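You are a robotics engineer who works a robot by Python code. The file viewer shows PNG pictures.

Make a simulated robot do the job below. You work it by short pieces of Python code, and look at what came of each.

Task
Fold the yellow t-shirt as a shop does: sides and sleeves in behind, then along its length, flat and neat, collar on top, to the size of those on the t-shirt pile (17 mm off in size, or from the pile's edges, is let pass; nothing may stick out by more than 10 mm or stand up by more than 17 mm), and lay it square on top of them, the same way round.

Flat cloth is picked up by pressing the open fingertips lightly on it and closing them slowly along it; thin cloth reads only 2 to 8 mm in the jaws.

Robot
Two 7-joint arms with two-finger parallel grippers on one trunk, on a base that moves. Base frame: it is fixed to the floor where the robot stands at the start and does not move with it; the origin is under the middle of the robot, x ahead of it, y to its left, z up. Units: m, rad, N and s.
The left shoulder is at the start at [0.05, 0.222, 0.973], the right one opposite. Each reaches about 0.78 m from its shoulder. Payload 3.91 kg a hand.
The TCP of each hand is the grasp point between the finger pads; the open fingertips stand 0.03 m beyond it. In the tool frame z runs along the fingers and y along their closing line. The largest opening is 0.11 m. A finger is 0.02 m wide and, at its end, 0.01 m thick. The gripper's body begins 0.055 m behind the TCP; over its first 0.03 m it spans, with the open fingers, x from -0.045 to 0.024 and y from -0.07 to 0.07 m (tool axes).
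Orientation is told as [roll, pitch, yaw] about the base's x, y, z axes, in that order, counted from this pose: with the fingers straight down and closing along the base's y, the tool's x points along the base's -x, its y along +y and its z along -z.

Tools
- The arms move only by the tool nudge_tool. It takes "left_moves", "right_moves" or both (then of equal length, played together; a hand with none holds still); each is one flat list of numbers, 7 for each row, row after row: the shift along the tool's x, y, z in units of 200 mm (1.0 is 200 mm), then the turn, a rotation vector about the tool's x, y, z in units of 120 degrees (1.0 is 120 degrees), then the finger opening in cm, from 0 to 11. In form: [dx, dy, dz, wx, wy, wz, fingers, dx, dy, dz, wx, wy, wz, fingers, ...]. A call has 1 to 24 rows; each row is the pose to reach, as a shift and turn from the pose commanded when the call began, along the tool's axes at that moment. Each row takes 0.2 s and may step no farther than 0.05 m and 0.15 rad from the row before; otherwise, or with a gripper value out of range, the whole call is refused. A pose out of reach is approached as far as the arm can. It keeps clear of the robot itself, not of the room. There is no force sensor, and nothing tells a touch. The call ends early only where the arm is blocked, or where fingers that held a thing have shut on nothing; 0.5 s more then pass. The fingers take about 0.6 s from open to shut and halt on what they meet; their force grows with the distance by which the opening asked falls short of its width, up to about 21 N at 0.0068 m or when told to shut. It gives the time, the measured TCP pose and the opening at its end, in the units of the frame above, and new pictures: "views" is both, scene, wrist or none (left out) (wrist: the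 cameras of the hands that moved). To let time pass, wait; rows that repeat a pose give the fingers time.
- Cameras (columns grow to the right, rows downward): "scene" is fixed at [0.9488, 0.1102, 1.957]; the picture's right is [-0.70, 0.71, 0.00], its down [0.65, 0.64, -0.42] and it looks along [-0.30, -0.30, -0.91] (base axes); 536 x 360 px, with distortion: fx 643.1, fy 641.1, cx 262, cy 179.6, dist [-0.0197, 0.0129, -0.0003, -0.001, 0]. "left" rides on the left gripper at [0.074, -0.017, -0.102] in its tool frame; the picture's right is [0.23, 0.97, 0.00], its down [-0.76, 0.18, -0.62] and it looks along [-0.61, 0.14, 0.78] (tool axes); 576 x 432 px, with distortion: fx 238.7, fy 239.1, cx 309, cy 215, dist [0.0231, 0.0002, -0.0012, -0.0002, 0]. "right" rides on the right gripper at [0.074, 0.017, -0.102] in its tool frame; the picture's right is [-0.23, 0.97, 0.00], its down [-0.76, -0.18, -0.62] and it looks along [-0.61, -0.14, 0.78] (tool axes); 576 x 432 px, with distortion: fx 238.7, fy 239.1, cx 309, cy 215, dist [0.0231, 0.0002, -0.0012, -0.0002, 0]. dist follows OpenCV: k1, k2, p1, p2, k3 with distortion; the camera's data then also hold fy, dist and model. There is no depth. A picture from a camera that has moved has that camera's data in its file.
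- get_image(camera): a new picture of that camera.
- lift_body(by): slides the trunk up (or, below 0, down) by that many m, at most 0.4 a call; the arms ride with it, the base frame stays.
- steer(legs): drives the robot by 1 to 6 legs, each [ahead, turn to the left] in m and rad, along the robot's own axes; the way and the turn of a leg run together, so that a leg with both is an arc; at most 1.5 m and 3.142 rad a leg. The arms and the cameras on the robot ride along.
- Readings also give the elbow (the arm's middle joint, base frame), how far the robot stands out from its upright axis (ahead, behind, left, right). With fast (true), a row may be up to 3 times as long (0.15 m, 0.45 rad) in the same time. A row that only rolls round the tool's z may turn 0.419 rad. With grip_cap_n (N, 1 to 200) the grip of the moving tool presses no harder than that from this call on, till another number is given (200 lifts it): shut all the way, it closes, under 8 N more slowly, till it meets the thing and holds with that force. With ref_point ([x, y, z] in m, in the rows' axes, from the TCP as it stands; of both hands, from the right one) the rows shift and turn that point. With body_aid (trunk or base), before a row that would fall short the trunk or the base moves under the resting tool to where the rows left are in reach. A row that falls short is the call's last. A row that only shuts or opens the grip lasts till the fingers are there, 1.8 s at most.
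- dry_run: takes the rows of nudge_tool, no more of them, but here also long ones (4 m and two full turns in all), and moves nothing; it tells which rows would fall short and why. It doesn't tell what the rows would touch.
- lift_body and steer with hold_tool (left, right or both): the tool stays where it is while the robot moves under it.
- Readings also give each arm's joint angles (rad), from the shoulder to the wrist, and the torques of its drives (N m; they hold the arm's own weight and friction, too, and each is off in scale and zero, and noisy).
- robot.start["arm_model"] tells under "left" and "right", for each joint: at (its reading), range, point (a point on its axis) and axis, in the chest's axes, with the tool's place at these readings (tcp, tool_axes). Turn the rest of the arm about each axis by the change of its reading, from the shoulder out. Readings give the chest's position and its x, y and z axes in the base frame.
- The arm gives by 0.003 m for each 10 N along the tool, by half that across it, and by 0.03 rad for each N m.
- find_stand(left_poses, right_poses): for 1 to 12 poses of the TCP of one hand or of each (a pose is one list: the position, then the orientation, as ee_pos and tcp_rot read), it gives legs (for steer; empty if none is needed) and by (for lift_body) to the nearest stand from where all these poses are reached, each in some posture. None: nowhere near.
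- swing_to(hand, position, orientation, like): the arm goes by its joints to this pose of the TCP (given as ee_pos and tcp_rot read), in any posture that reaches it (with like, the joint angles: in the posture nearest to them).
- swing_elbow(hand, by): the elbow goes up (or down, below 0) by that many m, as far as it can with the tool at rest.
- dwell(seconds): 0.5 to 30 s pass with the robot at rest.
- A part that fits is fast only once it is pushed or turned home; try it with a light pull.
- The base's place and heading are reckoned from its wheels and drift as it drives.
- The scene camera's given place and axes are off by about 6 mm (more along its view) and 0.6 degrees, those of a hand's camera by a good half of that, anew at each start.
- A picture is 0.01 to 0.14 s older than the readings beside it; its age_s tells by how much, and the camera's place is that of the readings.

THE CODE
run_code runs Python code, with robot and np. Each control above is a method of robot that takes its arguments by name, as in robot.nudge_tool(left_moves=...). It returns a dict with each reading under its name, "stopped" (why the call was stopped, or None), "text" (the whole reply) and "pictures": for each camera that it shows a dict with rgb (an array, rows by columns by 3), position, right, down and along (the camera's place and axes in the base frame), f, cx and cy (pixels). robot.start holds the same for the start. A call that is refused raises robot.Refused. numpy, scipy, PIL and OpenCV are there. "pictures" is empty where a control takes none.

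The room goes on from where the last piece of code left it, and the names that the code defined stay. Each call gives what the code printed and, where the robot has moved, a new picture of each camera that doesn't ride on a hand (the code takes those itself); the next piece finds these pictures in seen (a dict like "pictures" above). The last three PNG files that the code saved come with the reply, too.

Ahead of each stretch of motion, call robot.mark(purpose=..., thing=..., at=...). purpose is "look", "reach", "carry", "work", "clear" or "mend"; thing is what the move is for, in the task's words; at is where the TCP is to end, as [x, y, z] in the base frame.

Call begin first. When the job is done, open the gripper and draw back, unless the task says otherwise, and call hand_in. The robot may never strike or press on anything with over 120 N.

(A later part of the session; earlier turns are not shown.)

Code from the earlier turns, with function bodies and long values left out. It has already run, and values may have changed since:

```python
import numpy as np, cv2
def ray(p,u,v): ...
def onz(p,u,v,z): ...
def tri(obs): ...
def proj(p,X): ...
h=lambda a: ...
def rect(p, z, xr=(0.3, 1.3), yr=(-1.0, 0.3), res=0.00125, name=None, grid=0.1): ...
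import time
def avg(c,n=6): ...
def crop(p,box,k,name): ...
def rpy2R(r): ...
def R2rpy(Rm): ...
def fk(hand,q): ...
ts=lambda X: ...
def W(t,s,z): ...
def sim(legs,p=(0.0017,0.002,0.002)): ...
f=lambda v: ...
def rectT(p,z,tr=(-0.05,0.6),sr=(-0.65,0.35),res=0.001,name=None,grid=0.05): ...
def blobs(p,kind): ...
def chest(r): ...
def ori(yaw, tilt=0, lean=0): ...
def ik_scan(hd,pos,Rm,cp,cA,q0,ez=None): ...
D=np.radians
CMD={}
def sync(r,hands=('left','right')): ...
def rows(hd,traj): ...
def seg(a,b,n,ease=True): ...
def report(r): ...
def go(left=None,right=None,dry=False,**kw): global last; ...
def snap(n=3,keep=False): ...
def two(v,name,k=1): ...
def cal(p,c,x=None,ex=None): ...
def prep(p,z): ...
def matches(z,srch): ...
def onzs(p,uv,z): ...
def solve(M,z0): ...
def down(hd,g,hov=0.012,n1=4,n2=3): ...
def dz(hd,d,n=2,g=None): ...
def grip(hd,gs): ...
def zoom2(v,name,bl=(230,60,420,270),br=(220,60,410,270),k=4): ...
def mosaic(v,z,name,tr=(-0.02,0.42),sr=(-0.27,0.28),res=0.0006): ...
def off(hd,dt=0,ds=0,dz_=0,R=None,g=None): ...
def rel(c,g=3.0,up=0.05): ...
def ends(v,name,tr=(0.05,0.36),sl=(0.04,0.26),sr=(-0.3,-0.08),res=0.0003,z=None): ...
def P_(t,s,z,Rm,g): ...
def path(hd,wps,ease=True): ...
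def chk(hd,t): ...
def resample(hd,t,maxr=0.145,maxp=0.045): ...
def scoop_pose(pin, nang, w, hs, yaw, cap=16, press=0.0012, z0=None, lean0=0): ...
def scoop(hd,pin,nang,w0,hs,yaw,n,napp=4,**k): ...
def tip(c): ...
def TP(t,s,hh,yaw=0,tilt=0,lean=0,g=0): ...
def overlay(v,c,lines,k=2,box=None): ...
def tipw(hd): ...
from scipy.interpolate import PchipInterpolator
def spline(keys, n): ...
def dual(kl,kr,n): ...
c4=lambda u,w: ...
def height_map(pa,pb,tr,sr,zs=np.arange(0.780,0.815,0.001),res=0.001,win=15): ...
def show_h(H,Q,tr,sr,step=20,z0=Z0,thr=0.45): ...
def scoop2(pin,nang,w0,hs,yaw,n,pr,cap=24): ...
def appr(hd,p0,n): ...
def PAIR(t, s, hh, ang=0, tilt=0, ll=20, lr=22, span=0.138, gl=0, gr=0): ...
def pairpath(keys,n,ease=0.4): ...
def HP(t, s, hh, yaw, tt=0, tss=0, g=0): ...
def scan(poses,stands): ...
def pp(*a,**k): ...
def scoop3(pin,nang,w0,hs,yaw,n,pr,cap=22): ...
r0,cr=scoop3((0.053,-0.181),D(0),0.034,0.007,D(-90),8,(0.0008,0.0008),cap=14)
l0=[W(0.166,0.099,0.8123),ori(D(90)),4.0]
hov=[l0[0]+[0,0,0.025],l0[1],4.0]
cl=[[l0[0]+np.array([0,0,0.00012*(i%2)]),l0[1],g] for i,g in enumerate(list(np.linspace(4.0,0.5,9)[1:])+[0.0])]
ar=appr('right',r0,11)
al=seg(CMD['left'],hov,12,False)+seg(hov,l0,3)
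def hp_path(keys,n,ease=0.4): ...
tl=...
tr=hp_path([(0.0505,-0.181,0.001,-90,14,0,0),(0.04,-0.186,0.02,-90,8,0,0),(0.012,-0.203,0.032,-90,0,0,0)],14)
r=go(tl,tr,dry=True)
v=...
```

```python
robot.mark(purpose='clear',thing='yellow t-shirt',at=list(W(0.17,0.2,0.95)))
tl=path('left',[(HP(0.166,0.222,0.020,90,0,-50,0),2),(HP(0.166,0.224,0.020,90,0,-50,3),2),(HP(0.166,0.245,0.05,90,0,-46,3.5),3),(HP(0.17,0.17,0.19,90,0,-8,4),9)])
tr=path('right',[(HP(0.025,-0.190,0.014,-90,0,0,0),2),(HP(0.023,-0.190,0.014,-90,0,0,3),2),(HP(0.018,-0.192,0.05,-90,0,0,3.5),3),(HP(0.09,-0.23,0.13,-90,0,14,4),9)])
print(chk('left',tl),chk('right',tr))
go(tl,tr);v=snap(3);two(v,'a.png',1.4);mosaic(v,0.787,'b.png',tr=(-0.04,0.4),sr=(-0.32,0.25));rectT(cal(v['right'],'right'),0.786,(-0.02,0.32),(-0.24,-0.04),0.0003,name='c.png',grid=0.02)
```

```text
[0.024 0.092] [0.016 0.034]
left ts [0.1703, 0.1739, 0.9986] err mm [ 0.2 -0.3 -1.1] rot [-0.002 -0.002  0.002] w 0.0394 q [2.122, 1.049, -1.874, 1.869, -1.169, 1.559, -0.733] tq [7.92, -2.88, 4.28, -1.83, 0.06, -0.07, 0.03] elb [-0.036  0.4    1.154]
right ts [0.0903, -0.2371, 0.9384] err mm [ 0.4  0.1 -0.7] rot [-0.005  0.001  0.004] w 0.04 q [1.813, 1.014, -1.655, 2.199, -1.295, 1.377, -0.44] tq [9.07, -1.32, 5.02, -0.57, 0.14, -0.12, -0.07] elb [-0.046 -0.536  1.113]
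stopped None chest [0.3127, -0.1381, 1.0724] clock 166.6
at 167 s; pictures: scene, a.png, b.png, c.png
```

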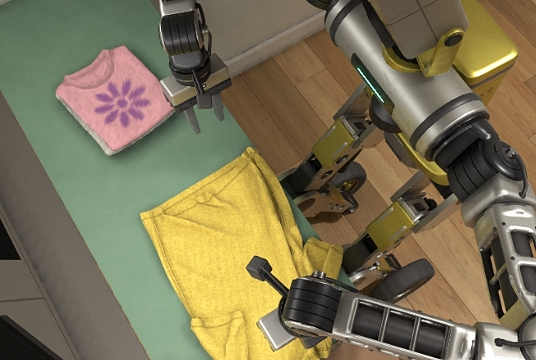

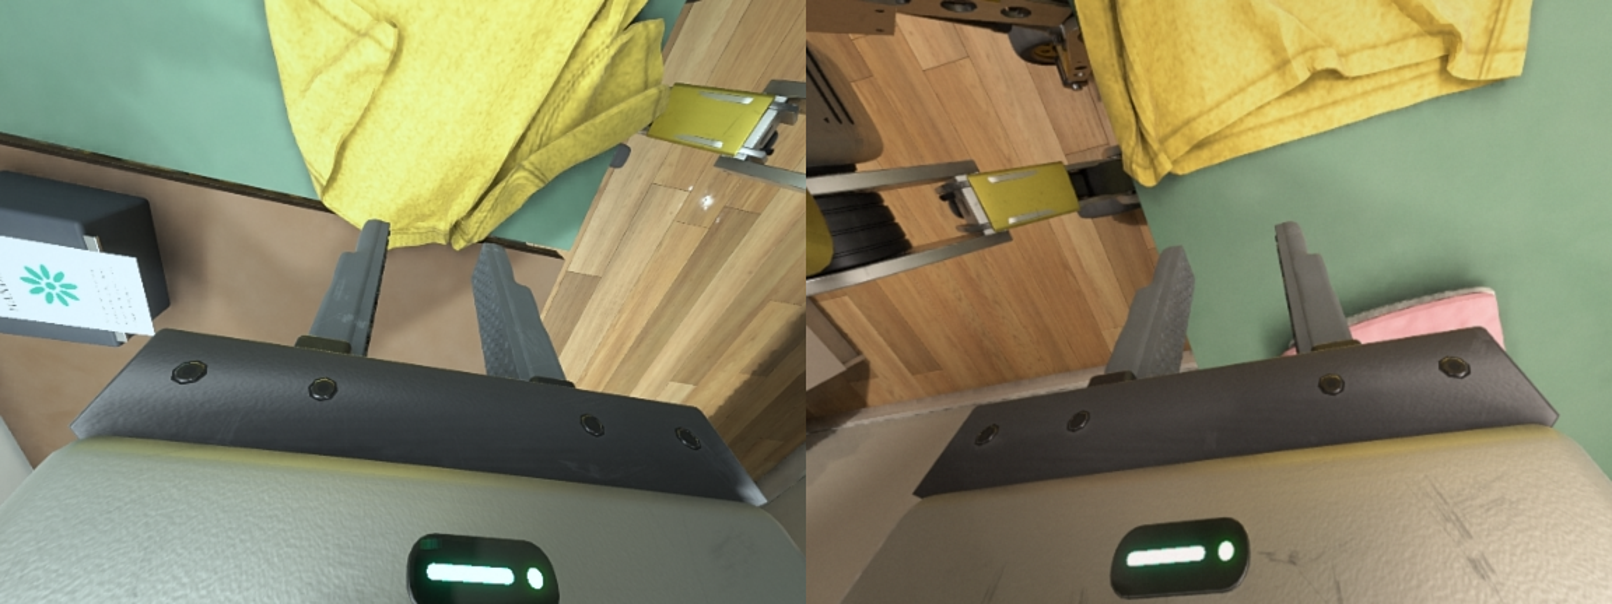

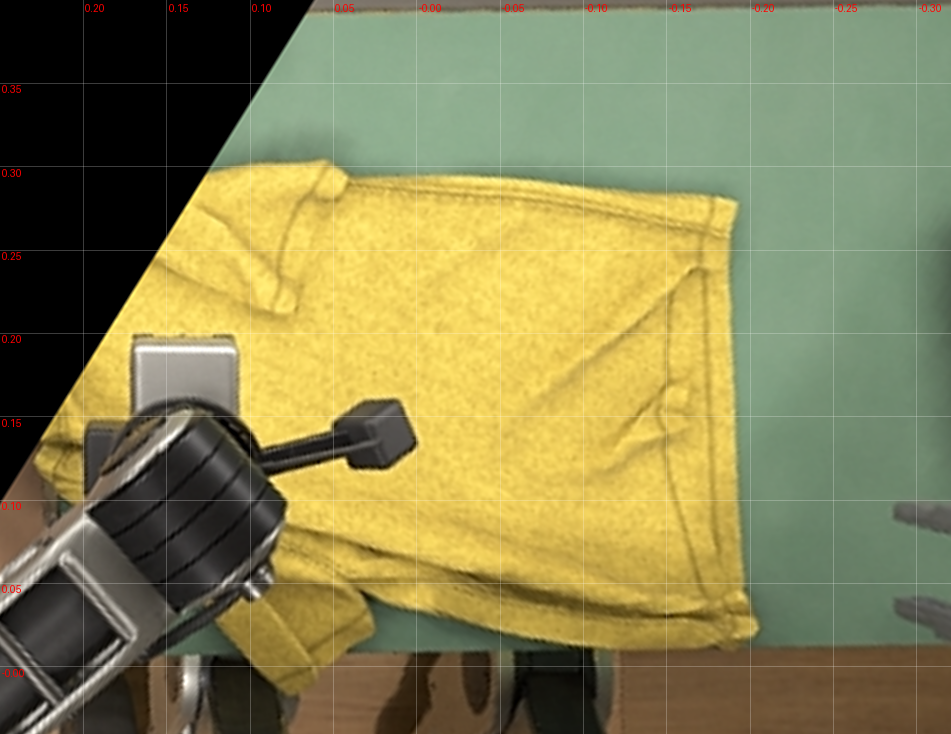

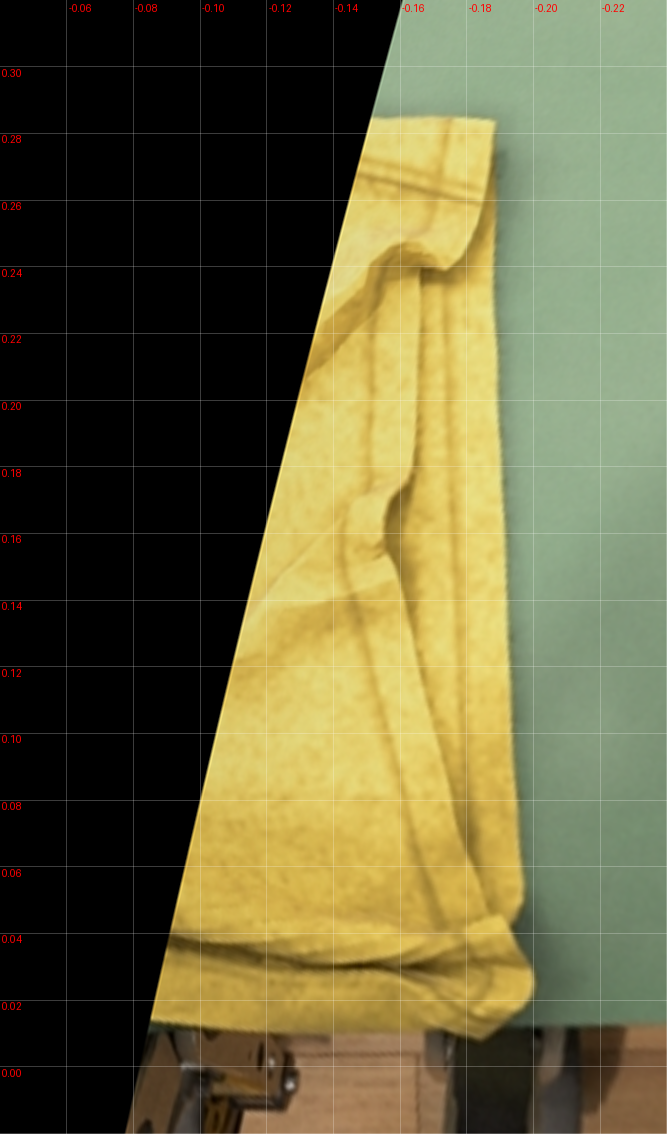

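```python
vv=snap(6)
crop(vv['right'],(180,0,320,150),8,'a.png');crop(vv['left'],(170,0,510,190),4,'b.png');crop(vv['scene'],(215,135,345,290),7,'c.png')
```

```text
at 167 s; pictures: a.png, b.png, c.png
```

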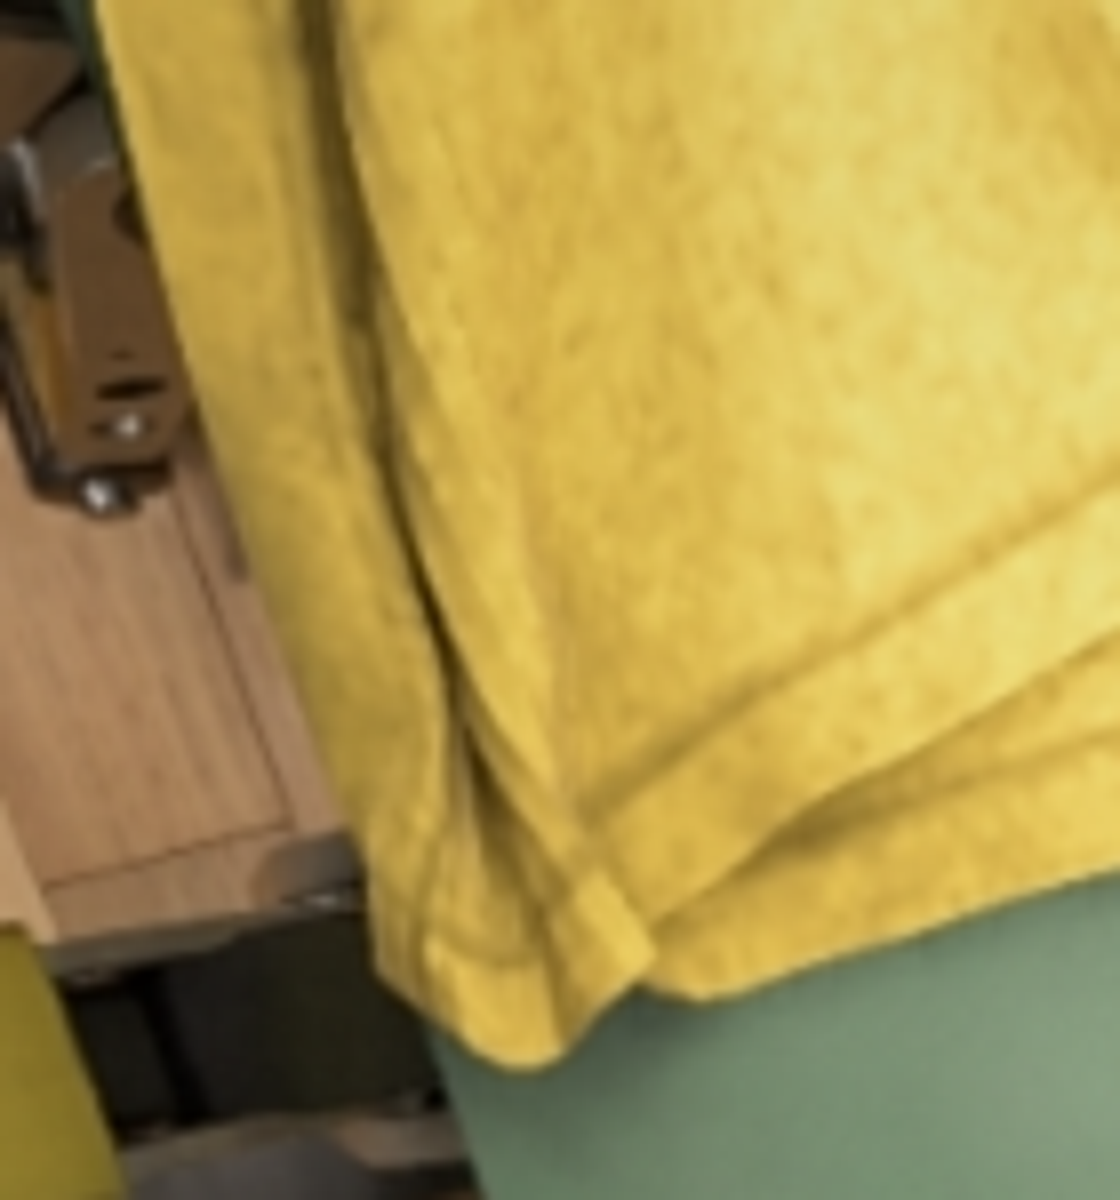

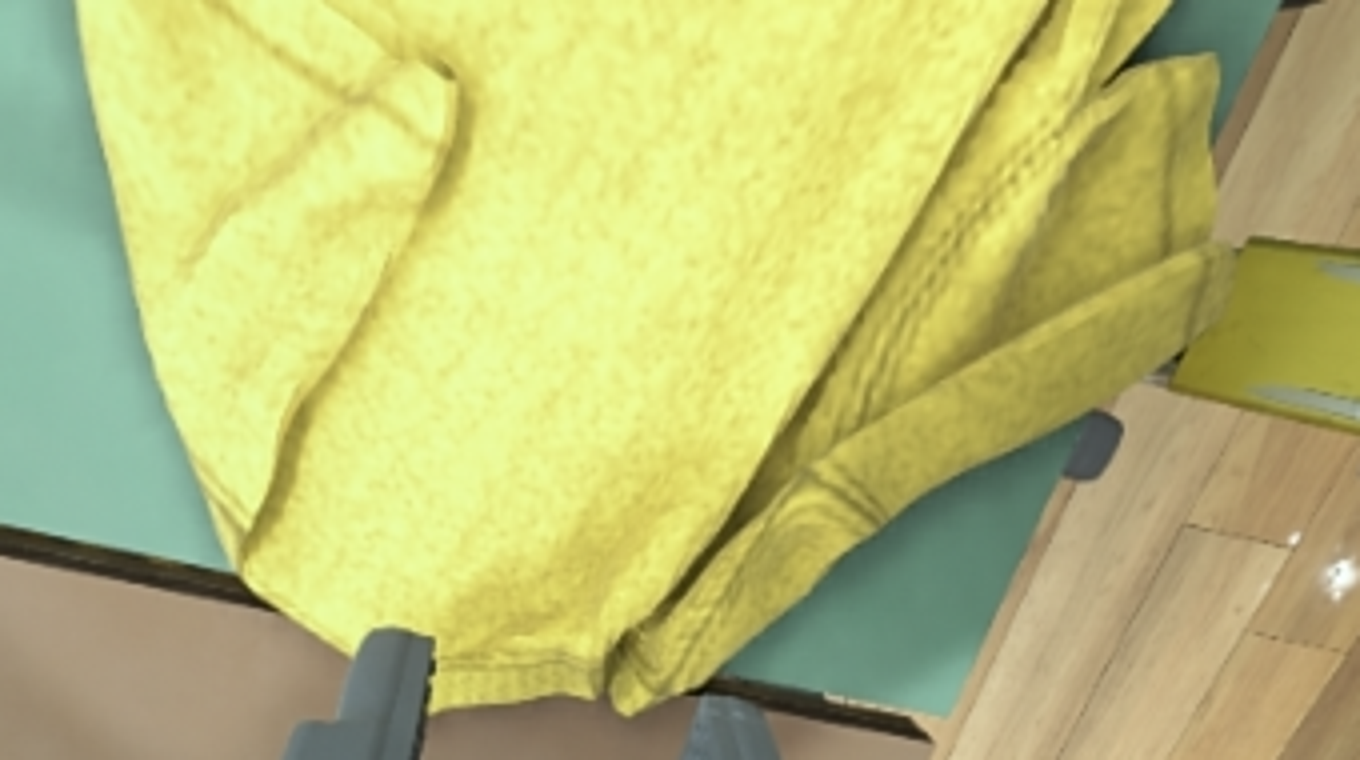

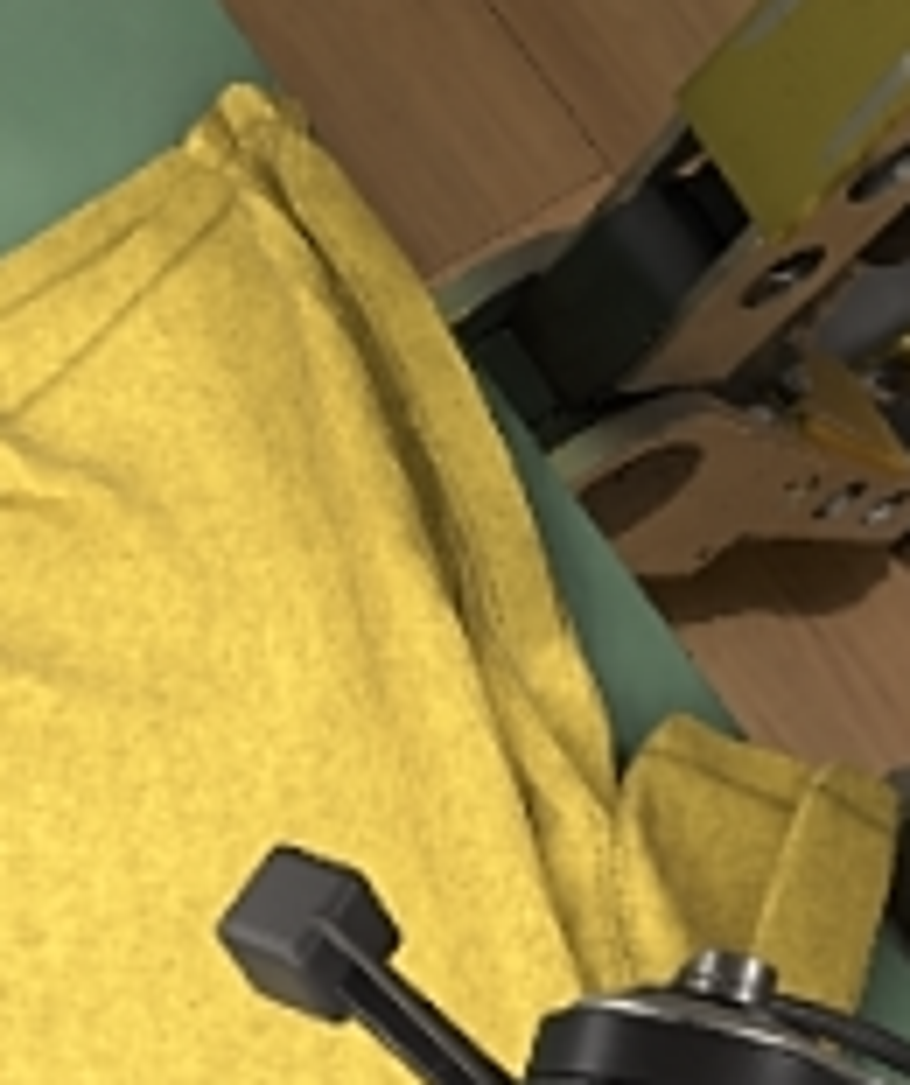

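```python
rectT(cal(vv['left'],'left'),0.788,(-0.04,0.34),(0.0,0.27),0.00035,name='a.png',grid=0.02)
rectT(cal(vv['scene'],'scene'),0.787,(0.18,0.34),(-0.22,0.16),0.0003,name='b.png',grid=0.02)
```

```text
at 167 s; pictures: a.png, b.png
```

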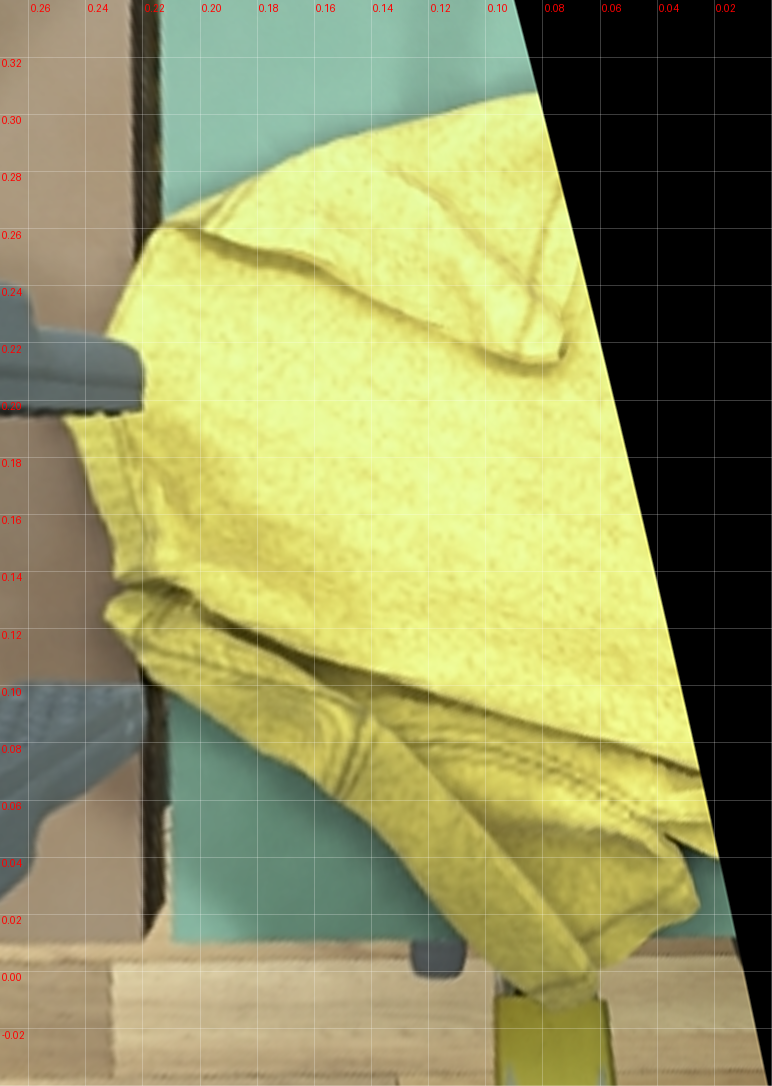

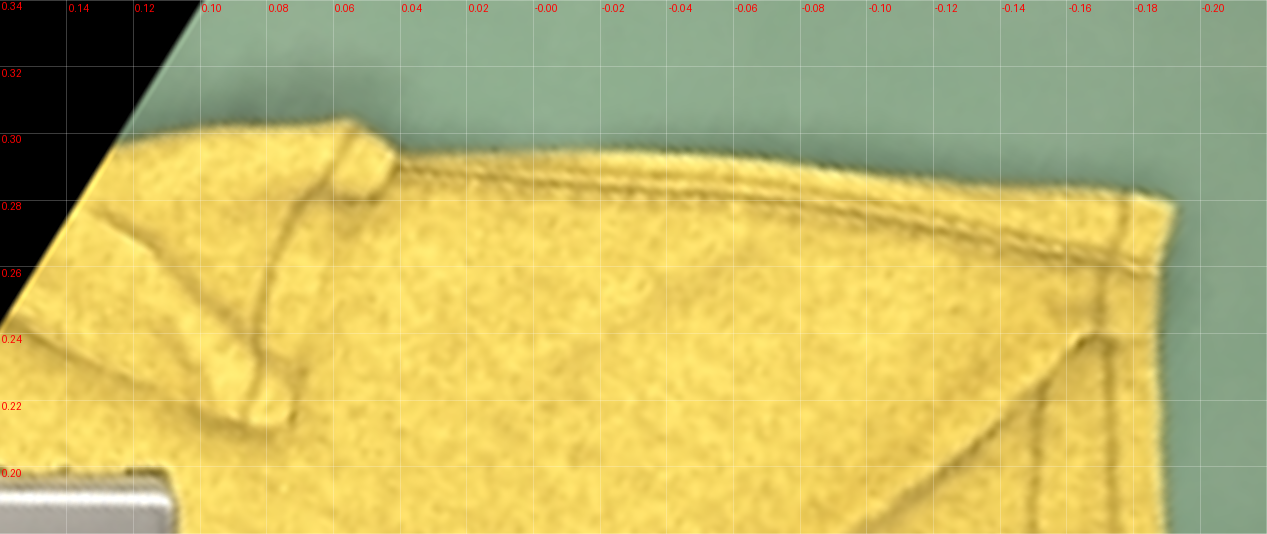

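```python
def pinch(t,s,yaw,w0,n,z=0.8118):
    p0=[W(t,s,z),ori(D(yaw)),w0*100]
    return p0,[[p0[0]+np.array([0,0,0.00012*(i%2)]),p0[1],g] for i,g in enumerate(list(np.linspace(w0*100,0.5,n+1)[1:])+[0.0])]
l0,cl=scoop3((0.257,0.183),D(195),0.032,0.005,D(105),7,(0.0006,0.0006),cap=15)
r0,cr=pinch(0.262,-0.171,-90,0.034,7,z=0.8115)
al,ar=appr('left',l0,8),appr('right',r0,8)
print(chk('left',al+cl),chk('right',ar+cr))
robot.mark(purpose='reach',thing='yellow t-shirt, far shoulder and far hem corner',at=list(cl[-1][0]))
r=go(al+cl,ar+cr,dry=True)
if 'every row' in r['text']:
    go(al+cl,ar+cr);v=snap(2);two(v,'a.png',1.4);zoom2(v,'b.png');print(tip(CMD['left']),tip(CMD['right']))
```

```text
[0.029 0.049] [0.032 0.038]
every row is in reach
left ts [0.2676, 0.185, 0.8124] err mm [ 0.6 -0.8  1.8] rot [-0.002 -0.009  0.   ] w 0.0024 q [1.649, 0.651, -2.0, 1.166, -1.178, 1.435, -0.846] tq [8.56, -0.64, 2.45, -1.14, 0.2, 0.41, 0.05] elb [0.064 0.313 1.083]
right ts [0.2616, -0.1709, 0.8127] err mm [-0.4  0.2  1.1] rot [-0.002 -0.001  0.004] w 0.0022 q [1.581, 0.346, -1.829, 1.316, -1.496, 1.328, -0.653] tq [13.01, 0.21, 4.03, -0.13, 0.02, 0.12, -0.08] elb [ 0.077 -0.381  1.07 ]
stopped None chest [0.3122, -0.1383, 1.0723] clock 171.3
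[0.259 0.184 0.782] [ 0.262 -0.171  0.782]
at 171 s; pictures: scene, a.png, b.png
```

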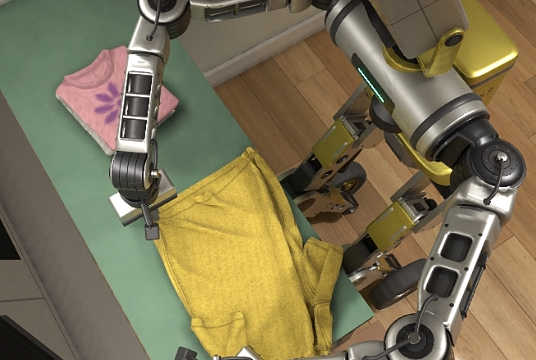

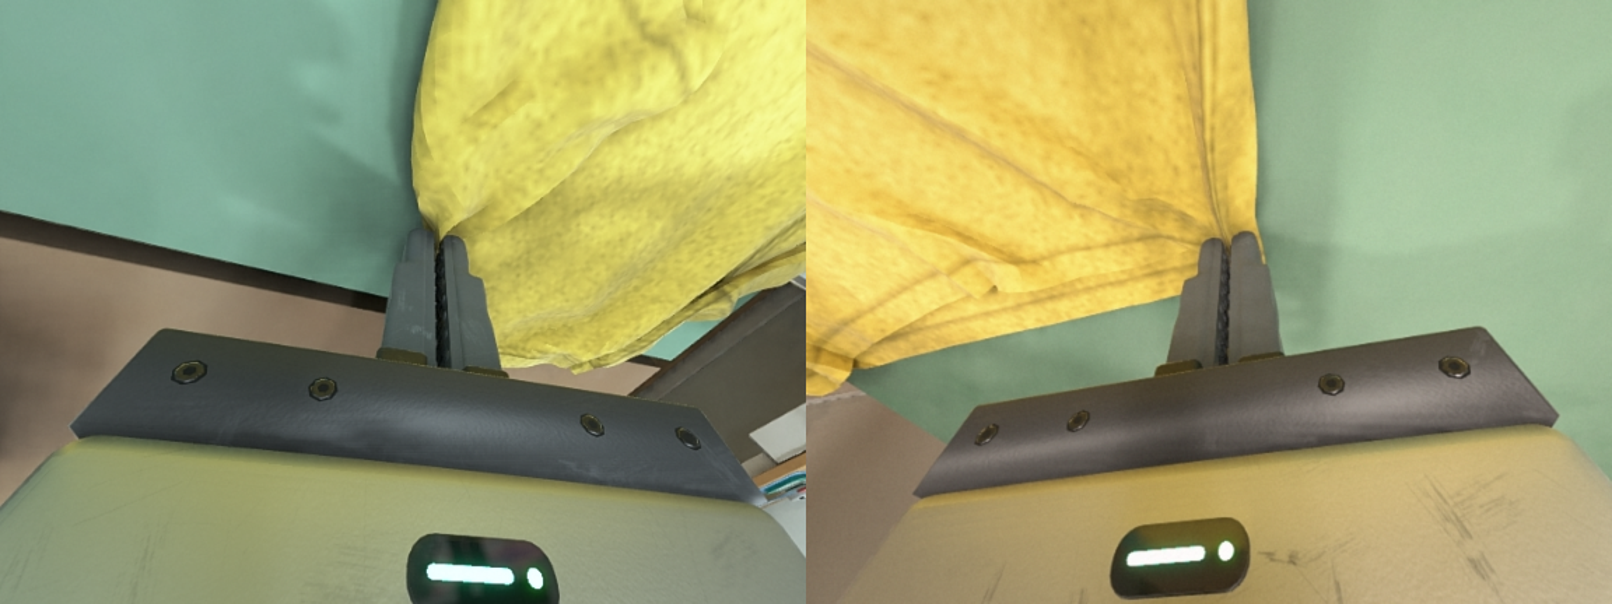

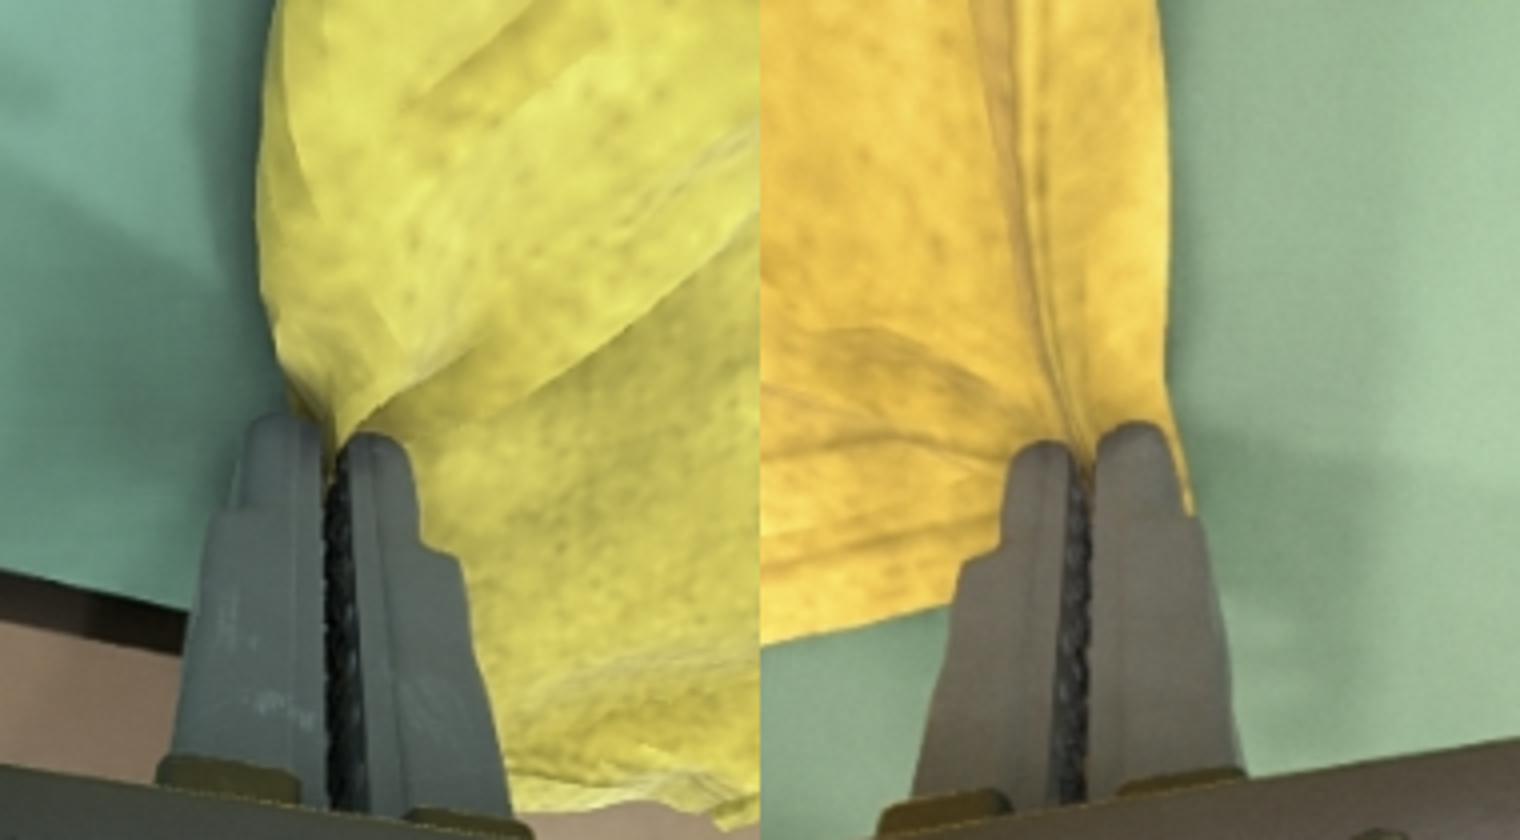

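```python
kl=[(0.259,0.184,0.002,105,-15,0,0),(0.245,0.186,0.03,100,-10,0,0),(0.13,0.178,0.17,90,0,0,0),(0.09,0.16,0.25,90,0,0,0)]
kr=[(0.262,-0.171,0.002,-90,0,0,0),(0.25,-0.177,0.035,-90,0,0,0),(0.135,-0.188,0.195,-90,0,0,0),(0.09,-0.207,0.285,-90,0,0,0)]
def hp2(kl,kr,n,ease=0.4):
    K=np.array(kl,float);K2=np.array(kr,float)
    d=np.r_[0,np.cumsum(np.maximum(np.maximum(np.linalg.norm(np.diff(K[:,:3],axis=0),axis=1),np.linalg.norm(np.diff(K2[:,:3],axis=0),axis=1)),1e-3))];d/=d[-1]
    k=np.arange(1,n+1)/n;k=(1-ease)*k+ease*(3*k*k-2*k**3)
    return [HP(*x) for x in PchipInterpolator(d,K)(k)],[HP(*x) for x in PchipInterpolator(d,K2)(k)]
tl,tr=hp2(kl,kr,16)
r=go(tl,tr,dry=True)
if 'every row' in r['text']:
    robot.mark(purpose='mend',thing='yellow t-shirt, hang it by its far side',at=list(tl[-1][0]+np.array([0,0,0.14])))
    go(tl,tr)
    r=robot.lift_body(by=0.14);last=r
    for hd in ('left','right'):CMD[hd][0]=CMD[hd][0]+np.array([0,0,0.14])
    report(r);time.sleep(0.8)
    v=snap(2);two(v,'a.png',1.4);crop(v['scene'],(130,30,400,360),3,'b.png')
```

```text
every row is in reach
left ts [0.0895, 0.1602, 1.0588] err mm [-0.5  0.3 -1.2] rot [ 0.003 -0.004  0.002] w 0.0022 q [2.334, 1.047, -1.805, 2.086, -1.035, 1.765, -0.485] tq [5.59, -3.88, 3.79, -3.2, -0.05, 0.14, 0.0] elb [-0.058  0.4    1.184]
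right ts [0.09, -0.2073, 1.0942] err mm [-0.1 -0.2 -0.8] rot [-0.002  0.003  0.002] w 0.0022 q [2.161, 0.679, -1.527, 1.899, -0.991, 1.801, -0.312] tq [10.37, -1.05, 4.71, -2.6, 0.07, 0.14, -0.06] elb [-0.01  -0.466  1.209]
stopped None chest [0.3127, -0.1383, 1.0725] clock 175.0
left ts [0.0895, 0.1599, 1.198] err mm [-0.5  0.  -2. ] rot [ 0.001 -0.002  0.002] w 0.0022 q [2.361, 1.044, -1.836, 2.084, -1.026, 1.752, -0.492] tq [6.58, -4.65, 3.83, -3.3, -0.03, 0.19, 0.05] elb [-0.06   0.399  1.326]
right ts [0.0903, -0.2066, 1.2334] err mm [ 0.4  0.4 -1.6] rot [-0.002  0.003  0.002] w 0.0022 q [2.166, 0.675, -1.534, 1.897, -0.988, 1.798, -0.314] tq [10.46, -1.88, 4.81, -2.72, 0.09, 0.15, -0.12] elb [-0.011 -0.466  1.349]
stopped None chest [0.3128, -0.1383, 1.2115] clock 177.4
at 179 s; pictures: scene, a.png, b.png
```

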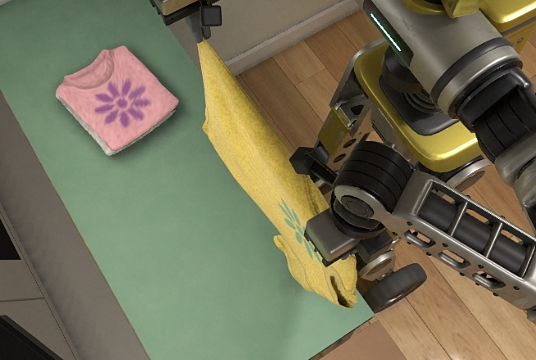

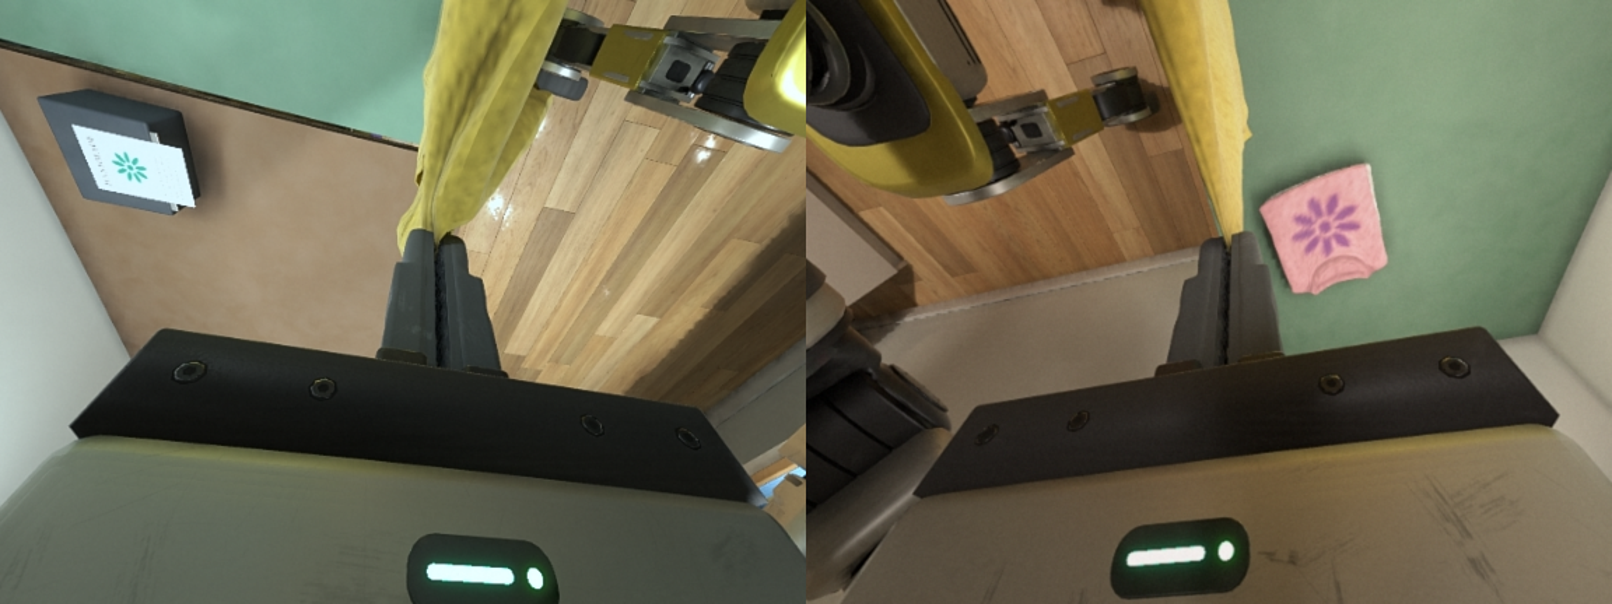

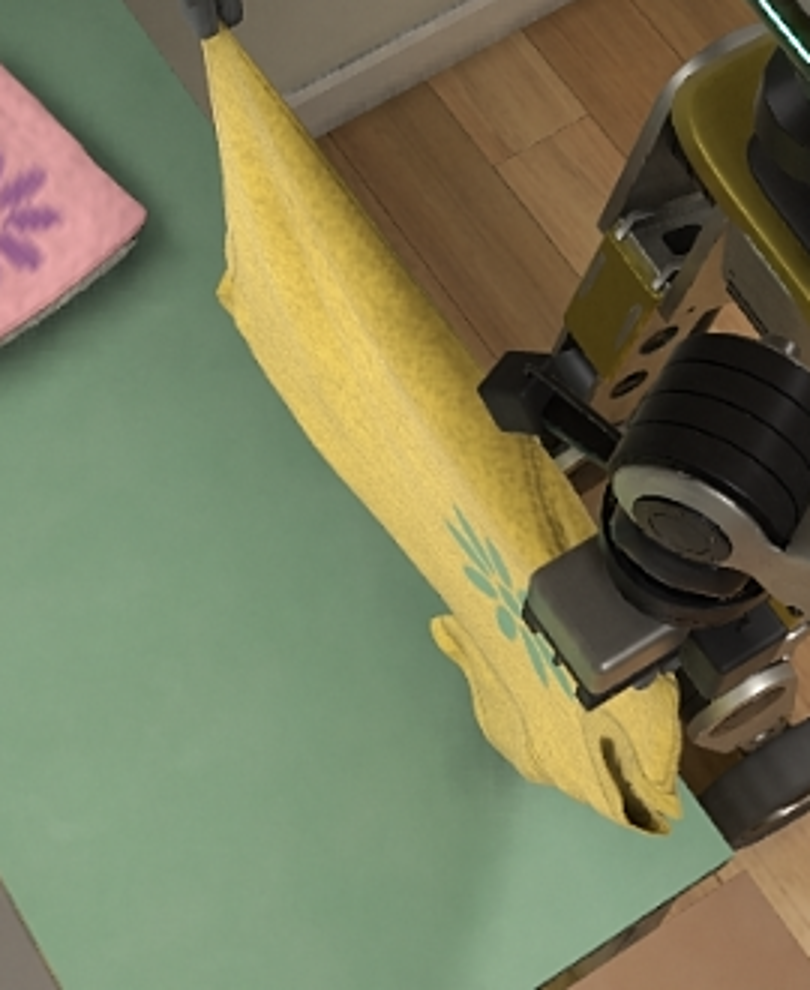

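```python
import time
print(tip(CMD['left']),tip(CMD['right']),CMD['left'][2],CMD['right'][2])
v=snap(1)
from PIL import Image
Image.fromarray(v['scene']['rgb']).resize((1072,720),Image.LANCZOS).save('s.png')
two(v,'w.png',1.4)
```

```text
[0.09 0.16 1.17] [ 0.09  -0.207  1.205] 0.0 0.0
at 179 s; pictures: s.png, w.png
```

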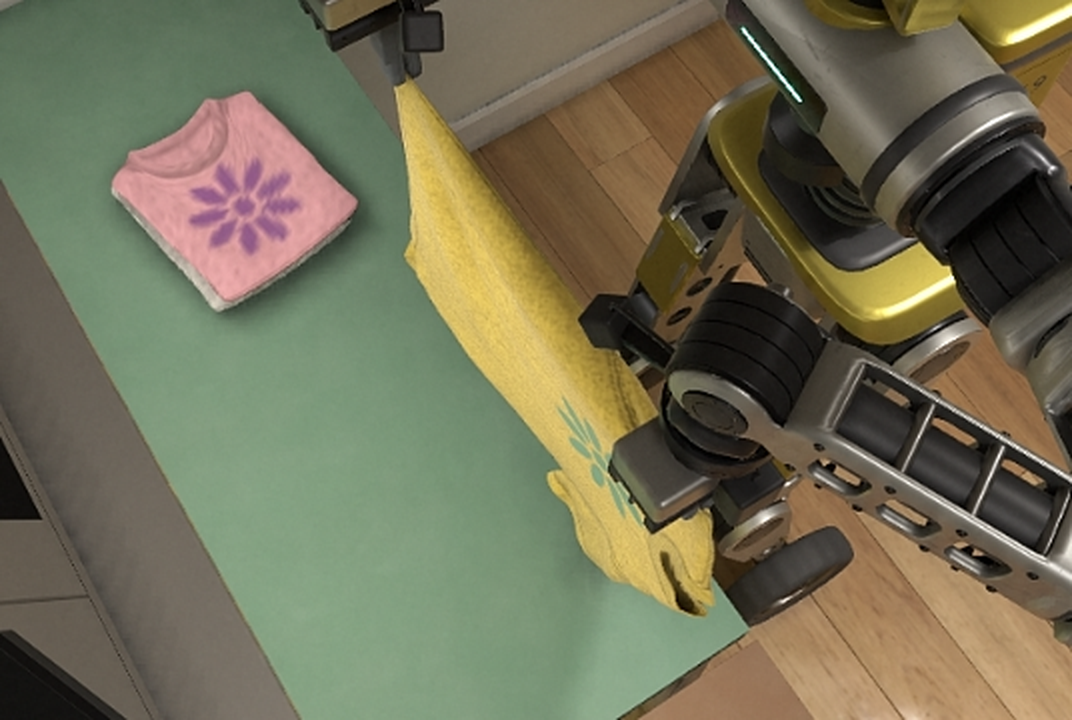

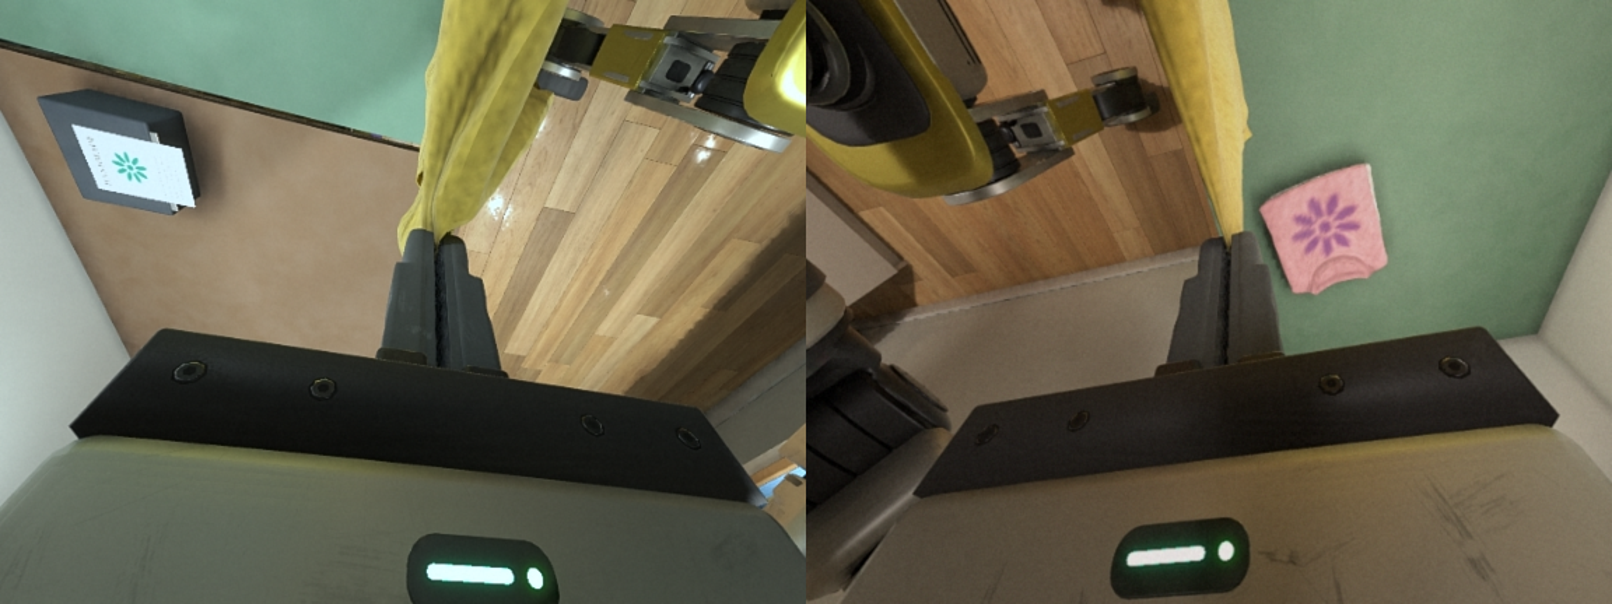

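```python
L,R=hp2([(0.09,0.16,0.39,90,0,0,0),(0.03,0.145,0.40,90,-8,0,0),(-0.045,0.133,0.395,90,-18,0,0)],[(0.09,-0.207,0.425,-90,0,0,0),(0.03,-0.222,0.435,-90,-8,0,0),(-0.045,-0.237,0.43,-90,-18,0,0)],8)
print(chk('left',L),chk('right',R))
go(L,R,dry=True)
print(last['text'])
```

```text
[0.019 0.047] [0.019 0.047]
every row is in reach
clock: 177.4
left_ee_pos: [0.6923, 0.0029, 1.198]
left_tcp_rot: [-0.002, -0.002, 1.344]
left_gripper_width: 0.0022
left_joint angles: [2.361, 1.044, -1.836, 2.084, -1.026, 1.752, -0.492]
left_joint torques: [6.58, -4.65, 3.83, -3.3, -0.03, 0.19, 0.05]
left_elbow: [0.601, 0.27, 1.326]
right_ee_pos: [0.6099, -0.3542, 1.2334]
right_tcp_rot: [-0.002, -0.003, -1.798]
right_gripper_width: 0.0022
right_joint angles: [2.166, 0.675, -1.534, 1.897, -0.988, 1.798, -0.314]
right_joint torques: [10.46, -1.88, 4.81, -2.72, 0.09, 0.15, -0.12]
right_elbow: [0.452, -0.584, 1.349]
trunk travel left (down, up): [-0.454, 0.028]
robot x, y, heading: [0.3075, -0.1365, -0.27]
stands out: [0.4, 0.29, 0.54, 0.45]
chest position: [0.3128, -0.1383, 1.2115]
chest axes: [[0.9647, -0.2635, -0.0002], [0.2635, 0.9647, 0.0], [0.0002, 0.0, 1.0]]
at 179 s; pictures: scene
```

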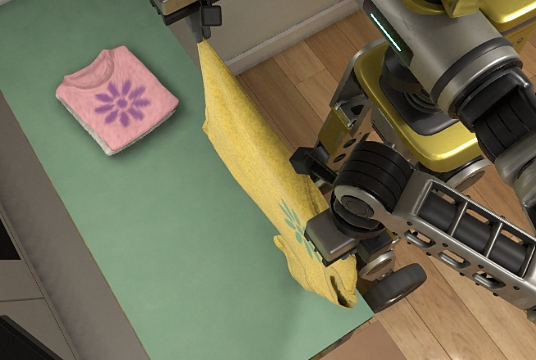

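```python
ps=cal(v['scene'],'scene')
for z in (0.785,0.82,0.88,0.92): print(z,ts(onz(ps,278,240,z)),ts(onz(ps,204,127,z)))
poses={'a':(HP(-0.045,0.133,0.245,90,-18),HP(-0.045,-0.237,0.28,-90,-18)),
'b':(HP(0.22,0.135,0.15,90,0),HP(0.25,-0.237,0.17,-90,0)),
'c':(HP(0.352,0.14,0.015,90,10),HP(0.39,-0.237,0.015,-90,15)),
'd':(HP(0.278,0.14,0.02,90,-20),HP(0.24,-0.237,0.02,-90,-20))}
scan(poses,[(0,0,-0.15),(0,0,-0.19)])
```

```text
0.785 [ 0.079 -0.003  0.785] [ 0.076 -0.293  0.785]
0.82 [0.086 0.007 0.82 ] [ 0.083 -0.275  0.82 ]
0.88 [0.097 0.023 0.88 ] [ 0.095 -0.243  0.88 ]
0.92 [0.105 0.034 0.92 ] [ 0.103 -0.223  0.92 ]
-- 0 0 -0.15 [-0.254 -0.063  1.062]
   left a [ 2.41  1.05 -1.76  2.29 -0.59  1.79 -0.23] 0.0 0.0 [-0.072  0.401  1.181]
   left b [ 2.11  0.75 -2.03  1.66 -1.19  1.47 -0.73] 0.0 0.0 [0.015 0.338 1.172]
   left c [ 1.75  0.52 -2.1   1.17 -1.35  1.1  -0.93] 0.0 0.0 [0.076 0.278 1.099]
   left d [ 1.66  0.38 -2.04  0.84 -1.06  1.62 -1.15] 0.0 0.0 [0.091 0.24  1.077]
   right a [ 2.2   0.85 -1.45  2.13 -0.57  1.87 -0.13] 0.0 0.0 [-0.051 -0.504  1.187]
   right b [ 1.97  0.51 -1.83  1.38 -1.22  1.58 -0.79] 0.0 0.0 [ 0.032 -0.426  1.161]
   right c [ 1.62  0.26 -1.94  0.84 -1.43  1.11 -1.02] 0.0 0.0 [ 0.077 -0.357  1.068]
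   right d [ 1.63  0.33 -1.92  1.   -1.15  1.62 -1.  ] 0.0 0.0 [ 0.071 -0.377  1.072]
-- 0 0 -0.19 [-0.254 -0.063  1.022]
   left a [ 2.47  1.01 -1.72  2.18 -0.5   1.88 -0.22] 0.0 0.0 [-0.074  0.394  1.157]
   left b [ 2.18  0.73 -2.01  1.61 -1.13  1.55 -0.75] 0.0 0.0 [0.01  0.333 1.148]
   left c [ 1.83  0.53 -2.09  1.18 -1.31  1.16 -0.95] 0.0 0.0 [0.071 0.28  1.08 ]
   left d [ 1.74  0.39 -2.05  0.87 -1.03  1.68 -1.14] 0.0 0.0 [0.089 0.243 1.059]
   right a [ 2.26  0.81 -1.42  2.02 -0.5   1.95 -0.11] 0.0 0.0 [-0.053 -0.495  1.163]
   right b [ 2.03  0.49 -1.82  1.31 -1.17  1.65 -0.82] 0.0 0.0 [ 0.028 -0.419  1.139]
   right c [ 1.69  0.27 -1.93  0.87 -1.4   1.17 -1.02] 0.0 0.0 [ 0.075 -0.36   1.05 ]
   right d [ 1.71  0.34 -1.92  1.02 -1.11  1.68 -0.98] 0.0 0.0 [ 0.069 -0.38   1.054]
at 179 s; pictures: none, as the robot has not moved
```

```python
robot.mark(purpose='carry',thing='yellow t-shirt',at=list(map(float,R[-1][0])))
r=go(L,R)
v=snap(1)
two(v,'w.png',1.2)
```

```text
left ts [-0.0361, 0.1329, 1.2018] err mm [-0.4 -0.  -1.7] rot [ 0.    -0.007  0.002] w 0.0022 q [2.431, 1.058, -1.775, 2.314, -0.59, 1.775, -0.222] tq [4.06, -3.67, 2.81, -3.66, 0.2, 0.21, 0.08] elb [-0.071  0.402  1.334]
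right ts [-0.0352, -0.2372, 1.238] err mm [ 0.5 -0.4 -0.5] rot [-0.001  0.007  0.002] w 0.0022 q [2.22, 0.855, -1.478, 2.152, -0.553, 1.854, -0.127] tq [7.12, -2.72, 3.48, -3.23, 0.3, 0.2, -0.08] elb [-0.048 -0.506  1.342]
stopped None chest [0.3129, -0.1382, 1.213] clock 181.0
at 182 s; pictures: scene, w.png
```

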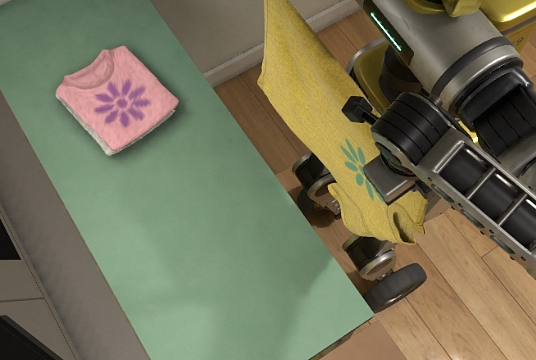

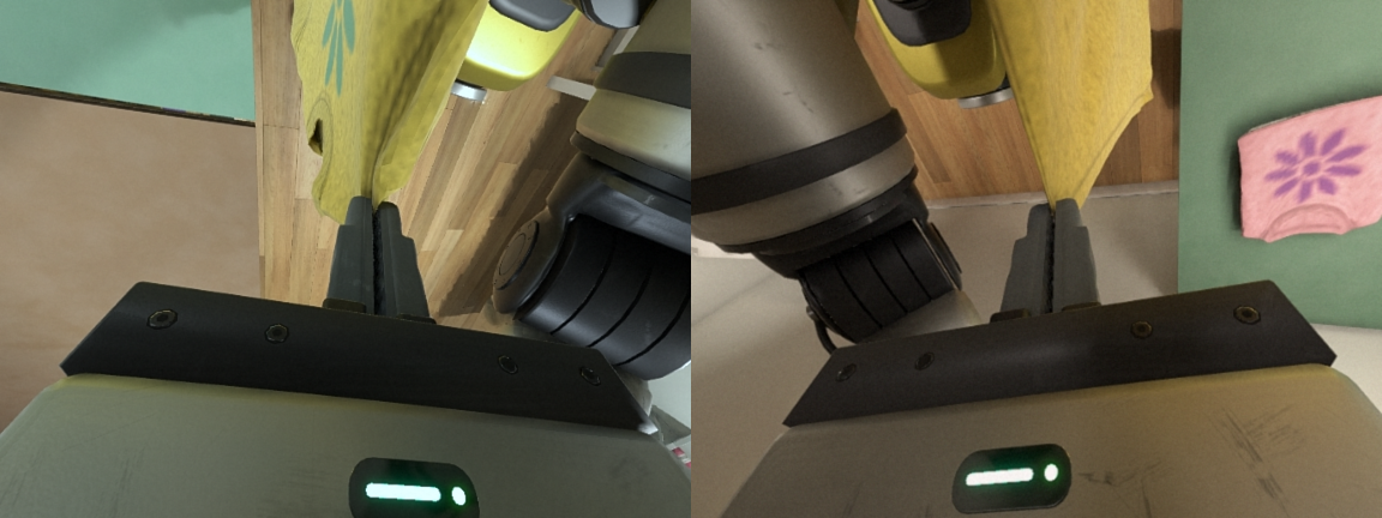

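```python
v=snap(4)
crop(v['scene'],(240,0,450,270),4,'s.png')
zoom2(v,'w.png',(220,0,420,220),(220,0,420,220),4)
```

```text
at 183 s; pictures: s.png, w.png
```

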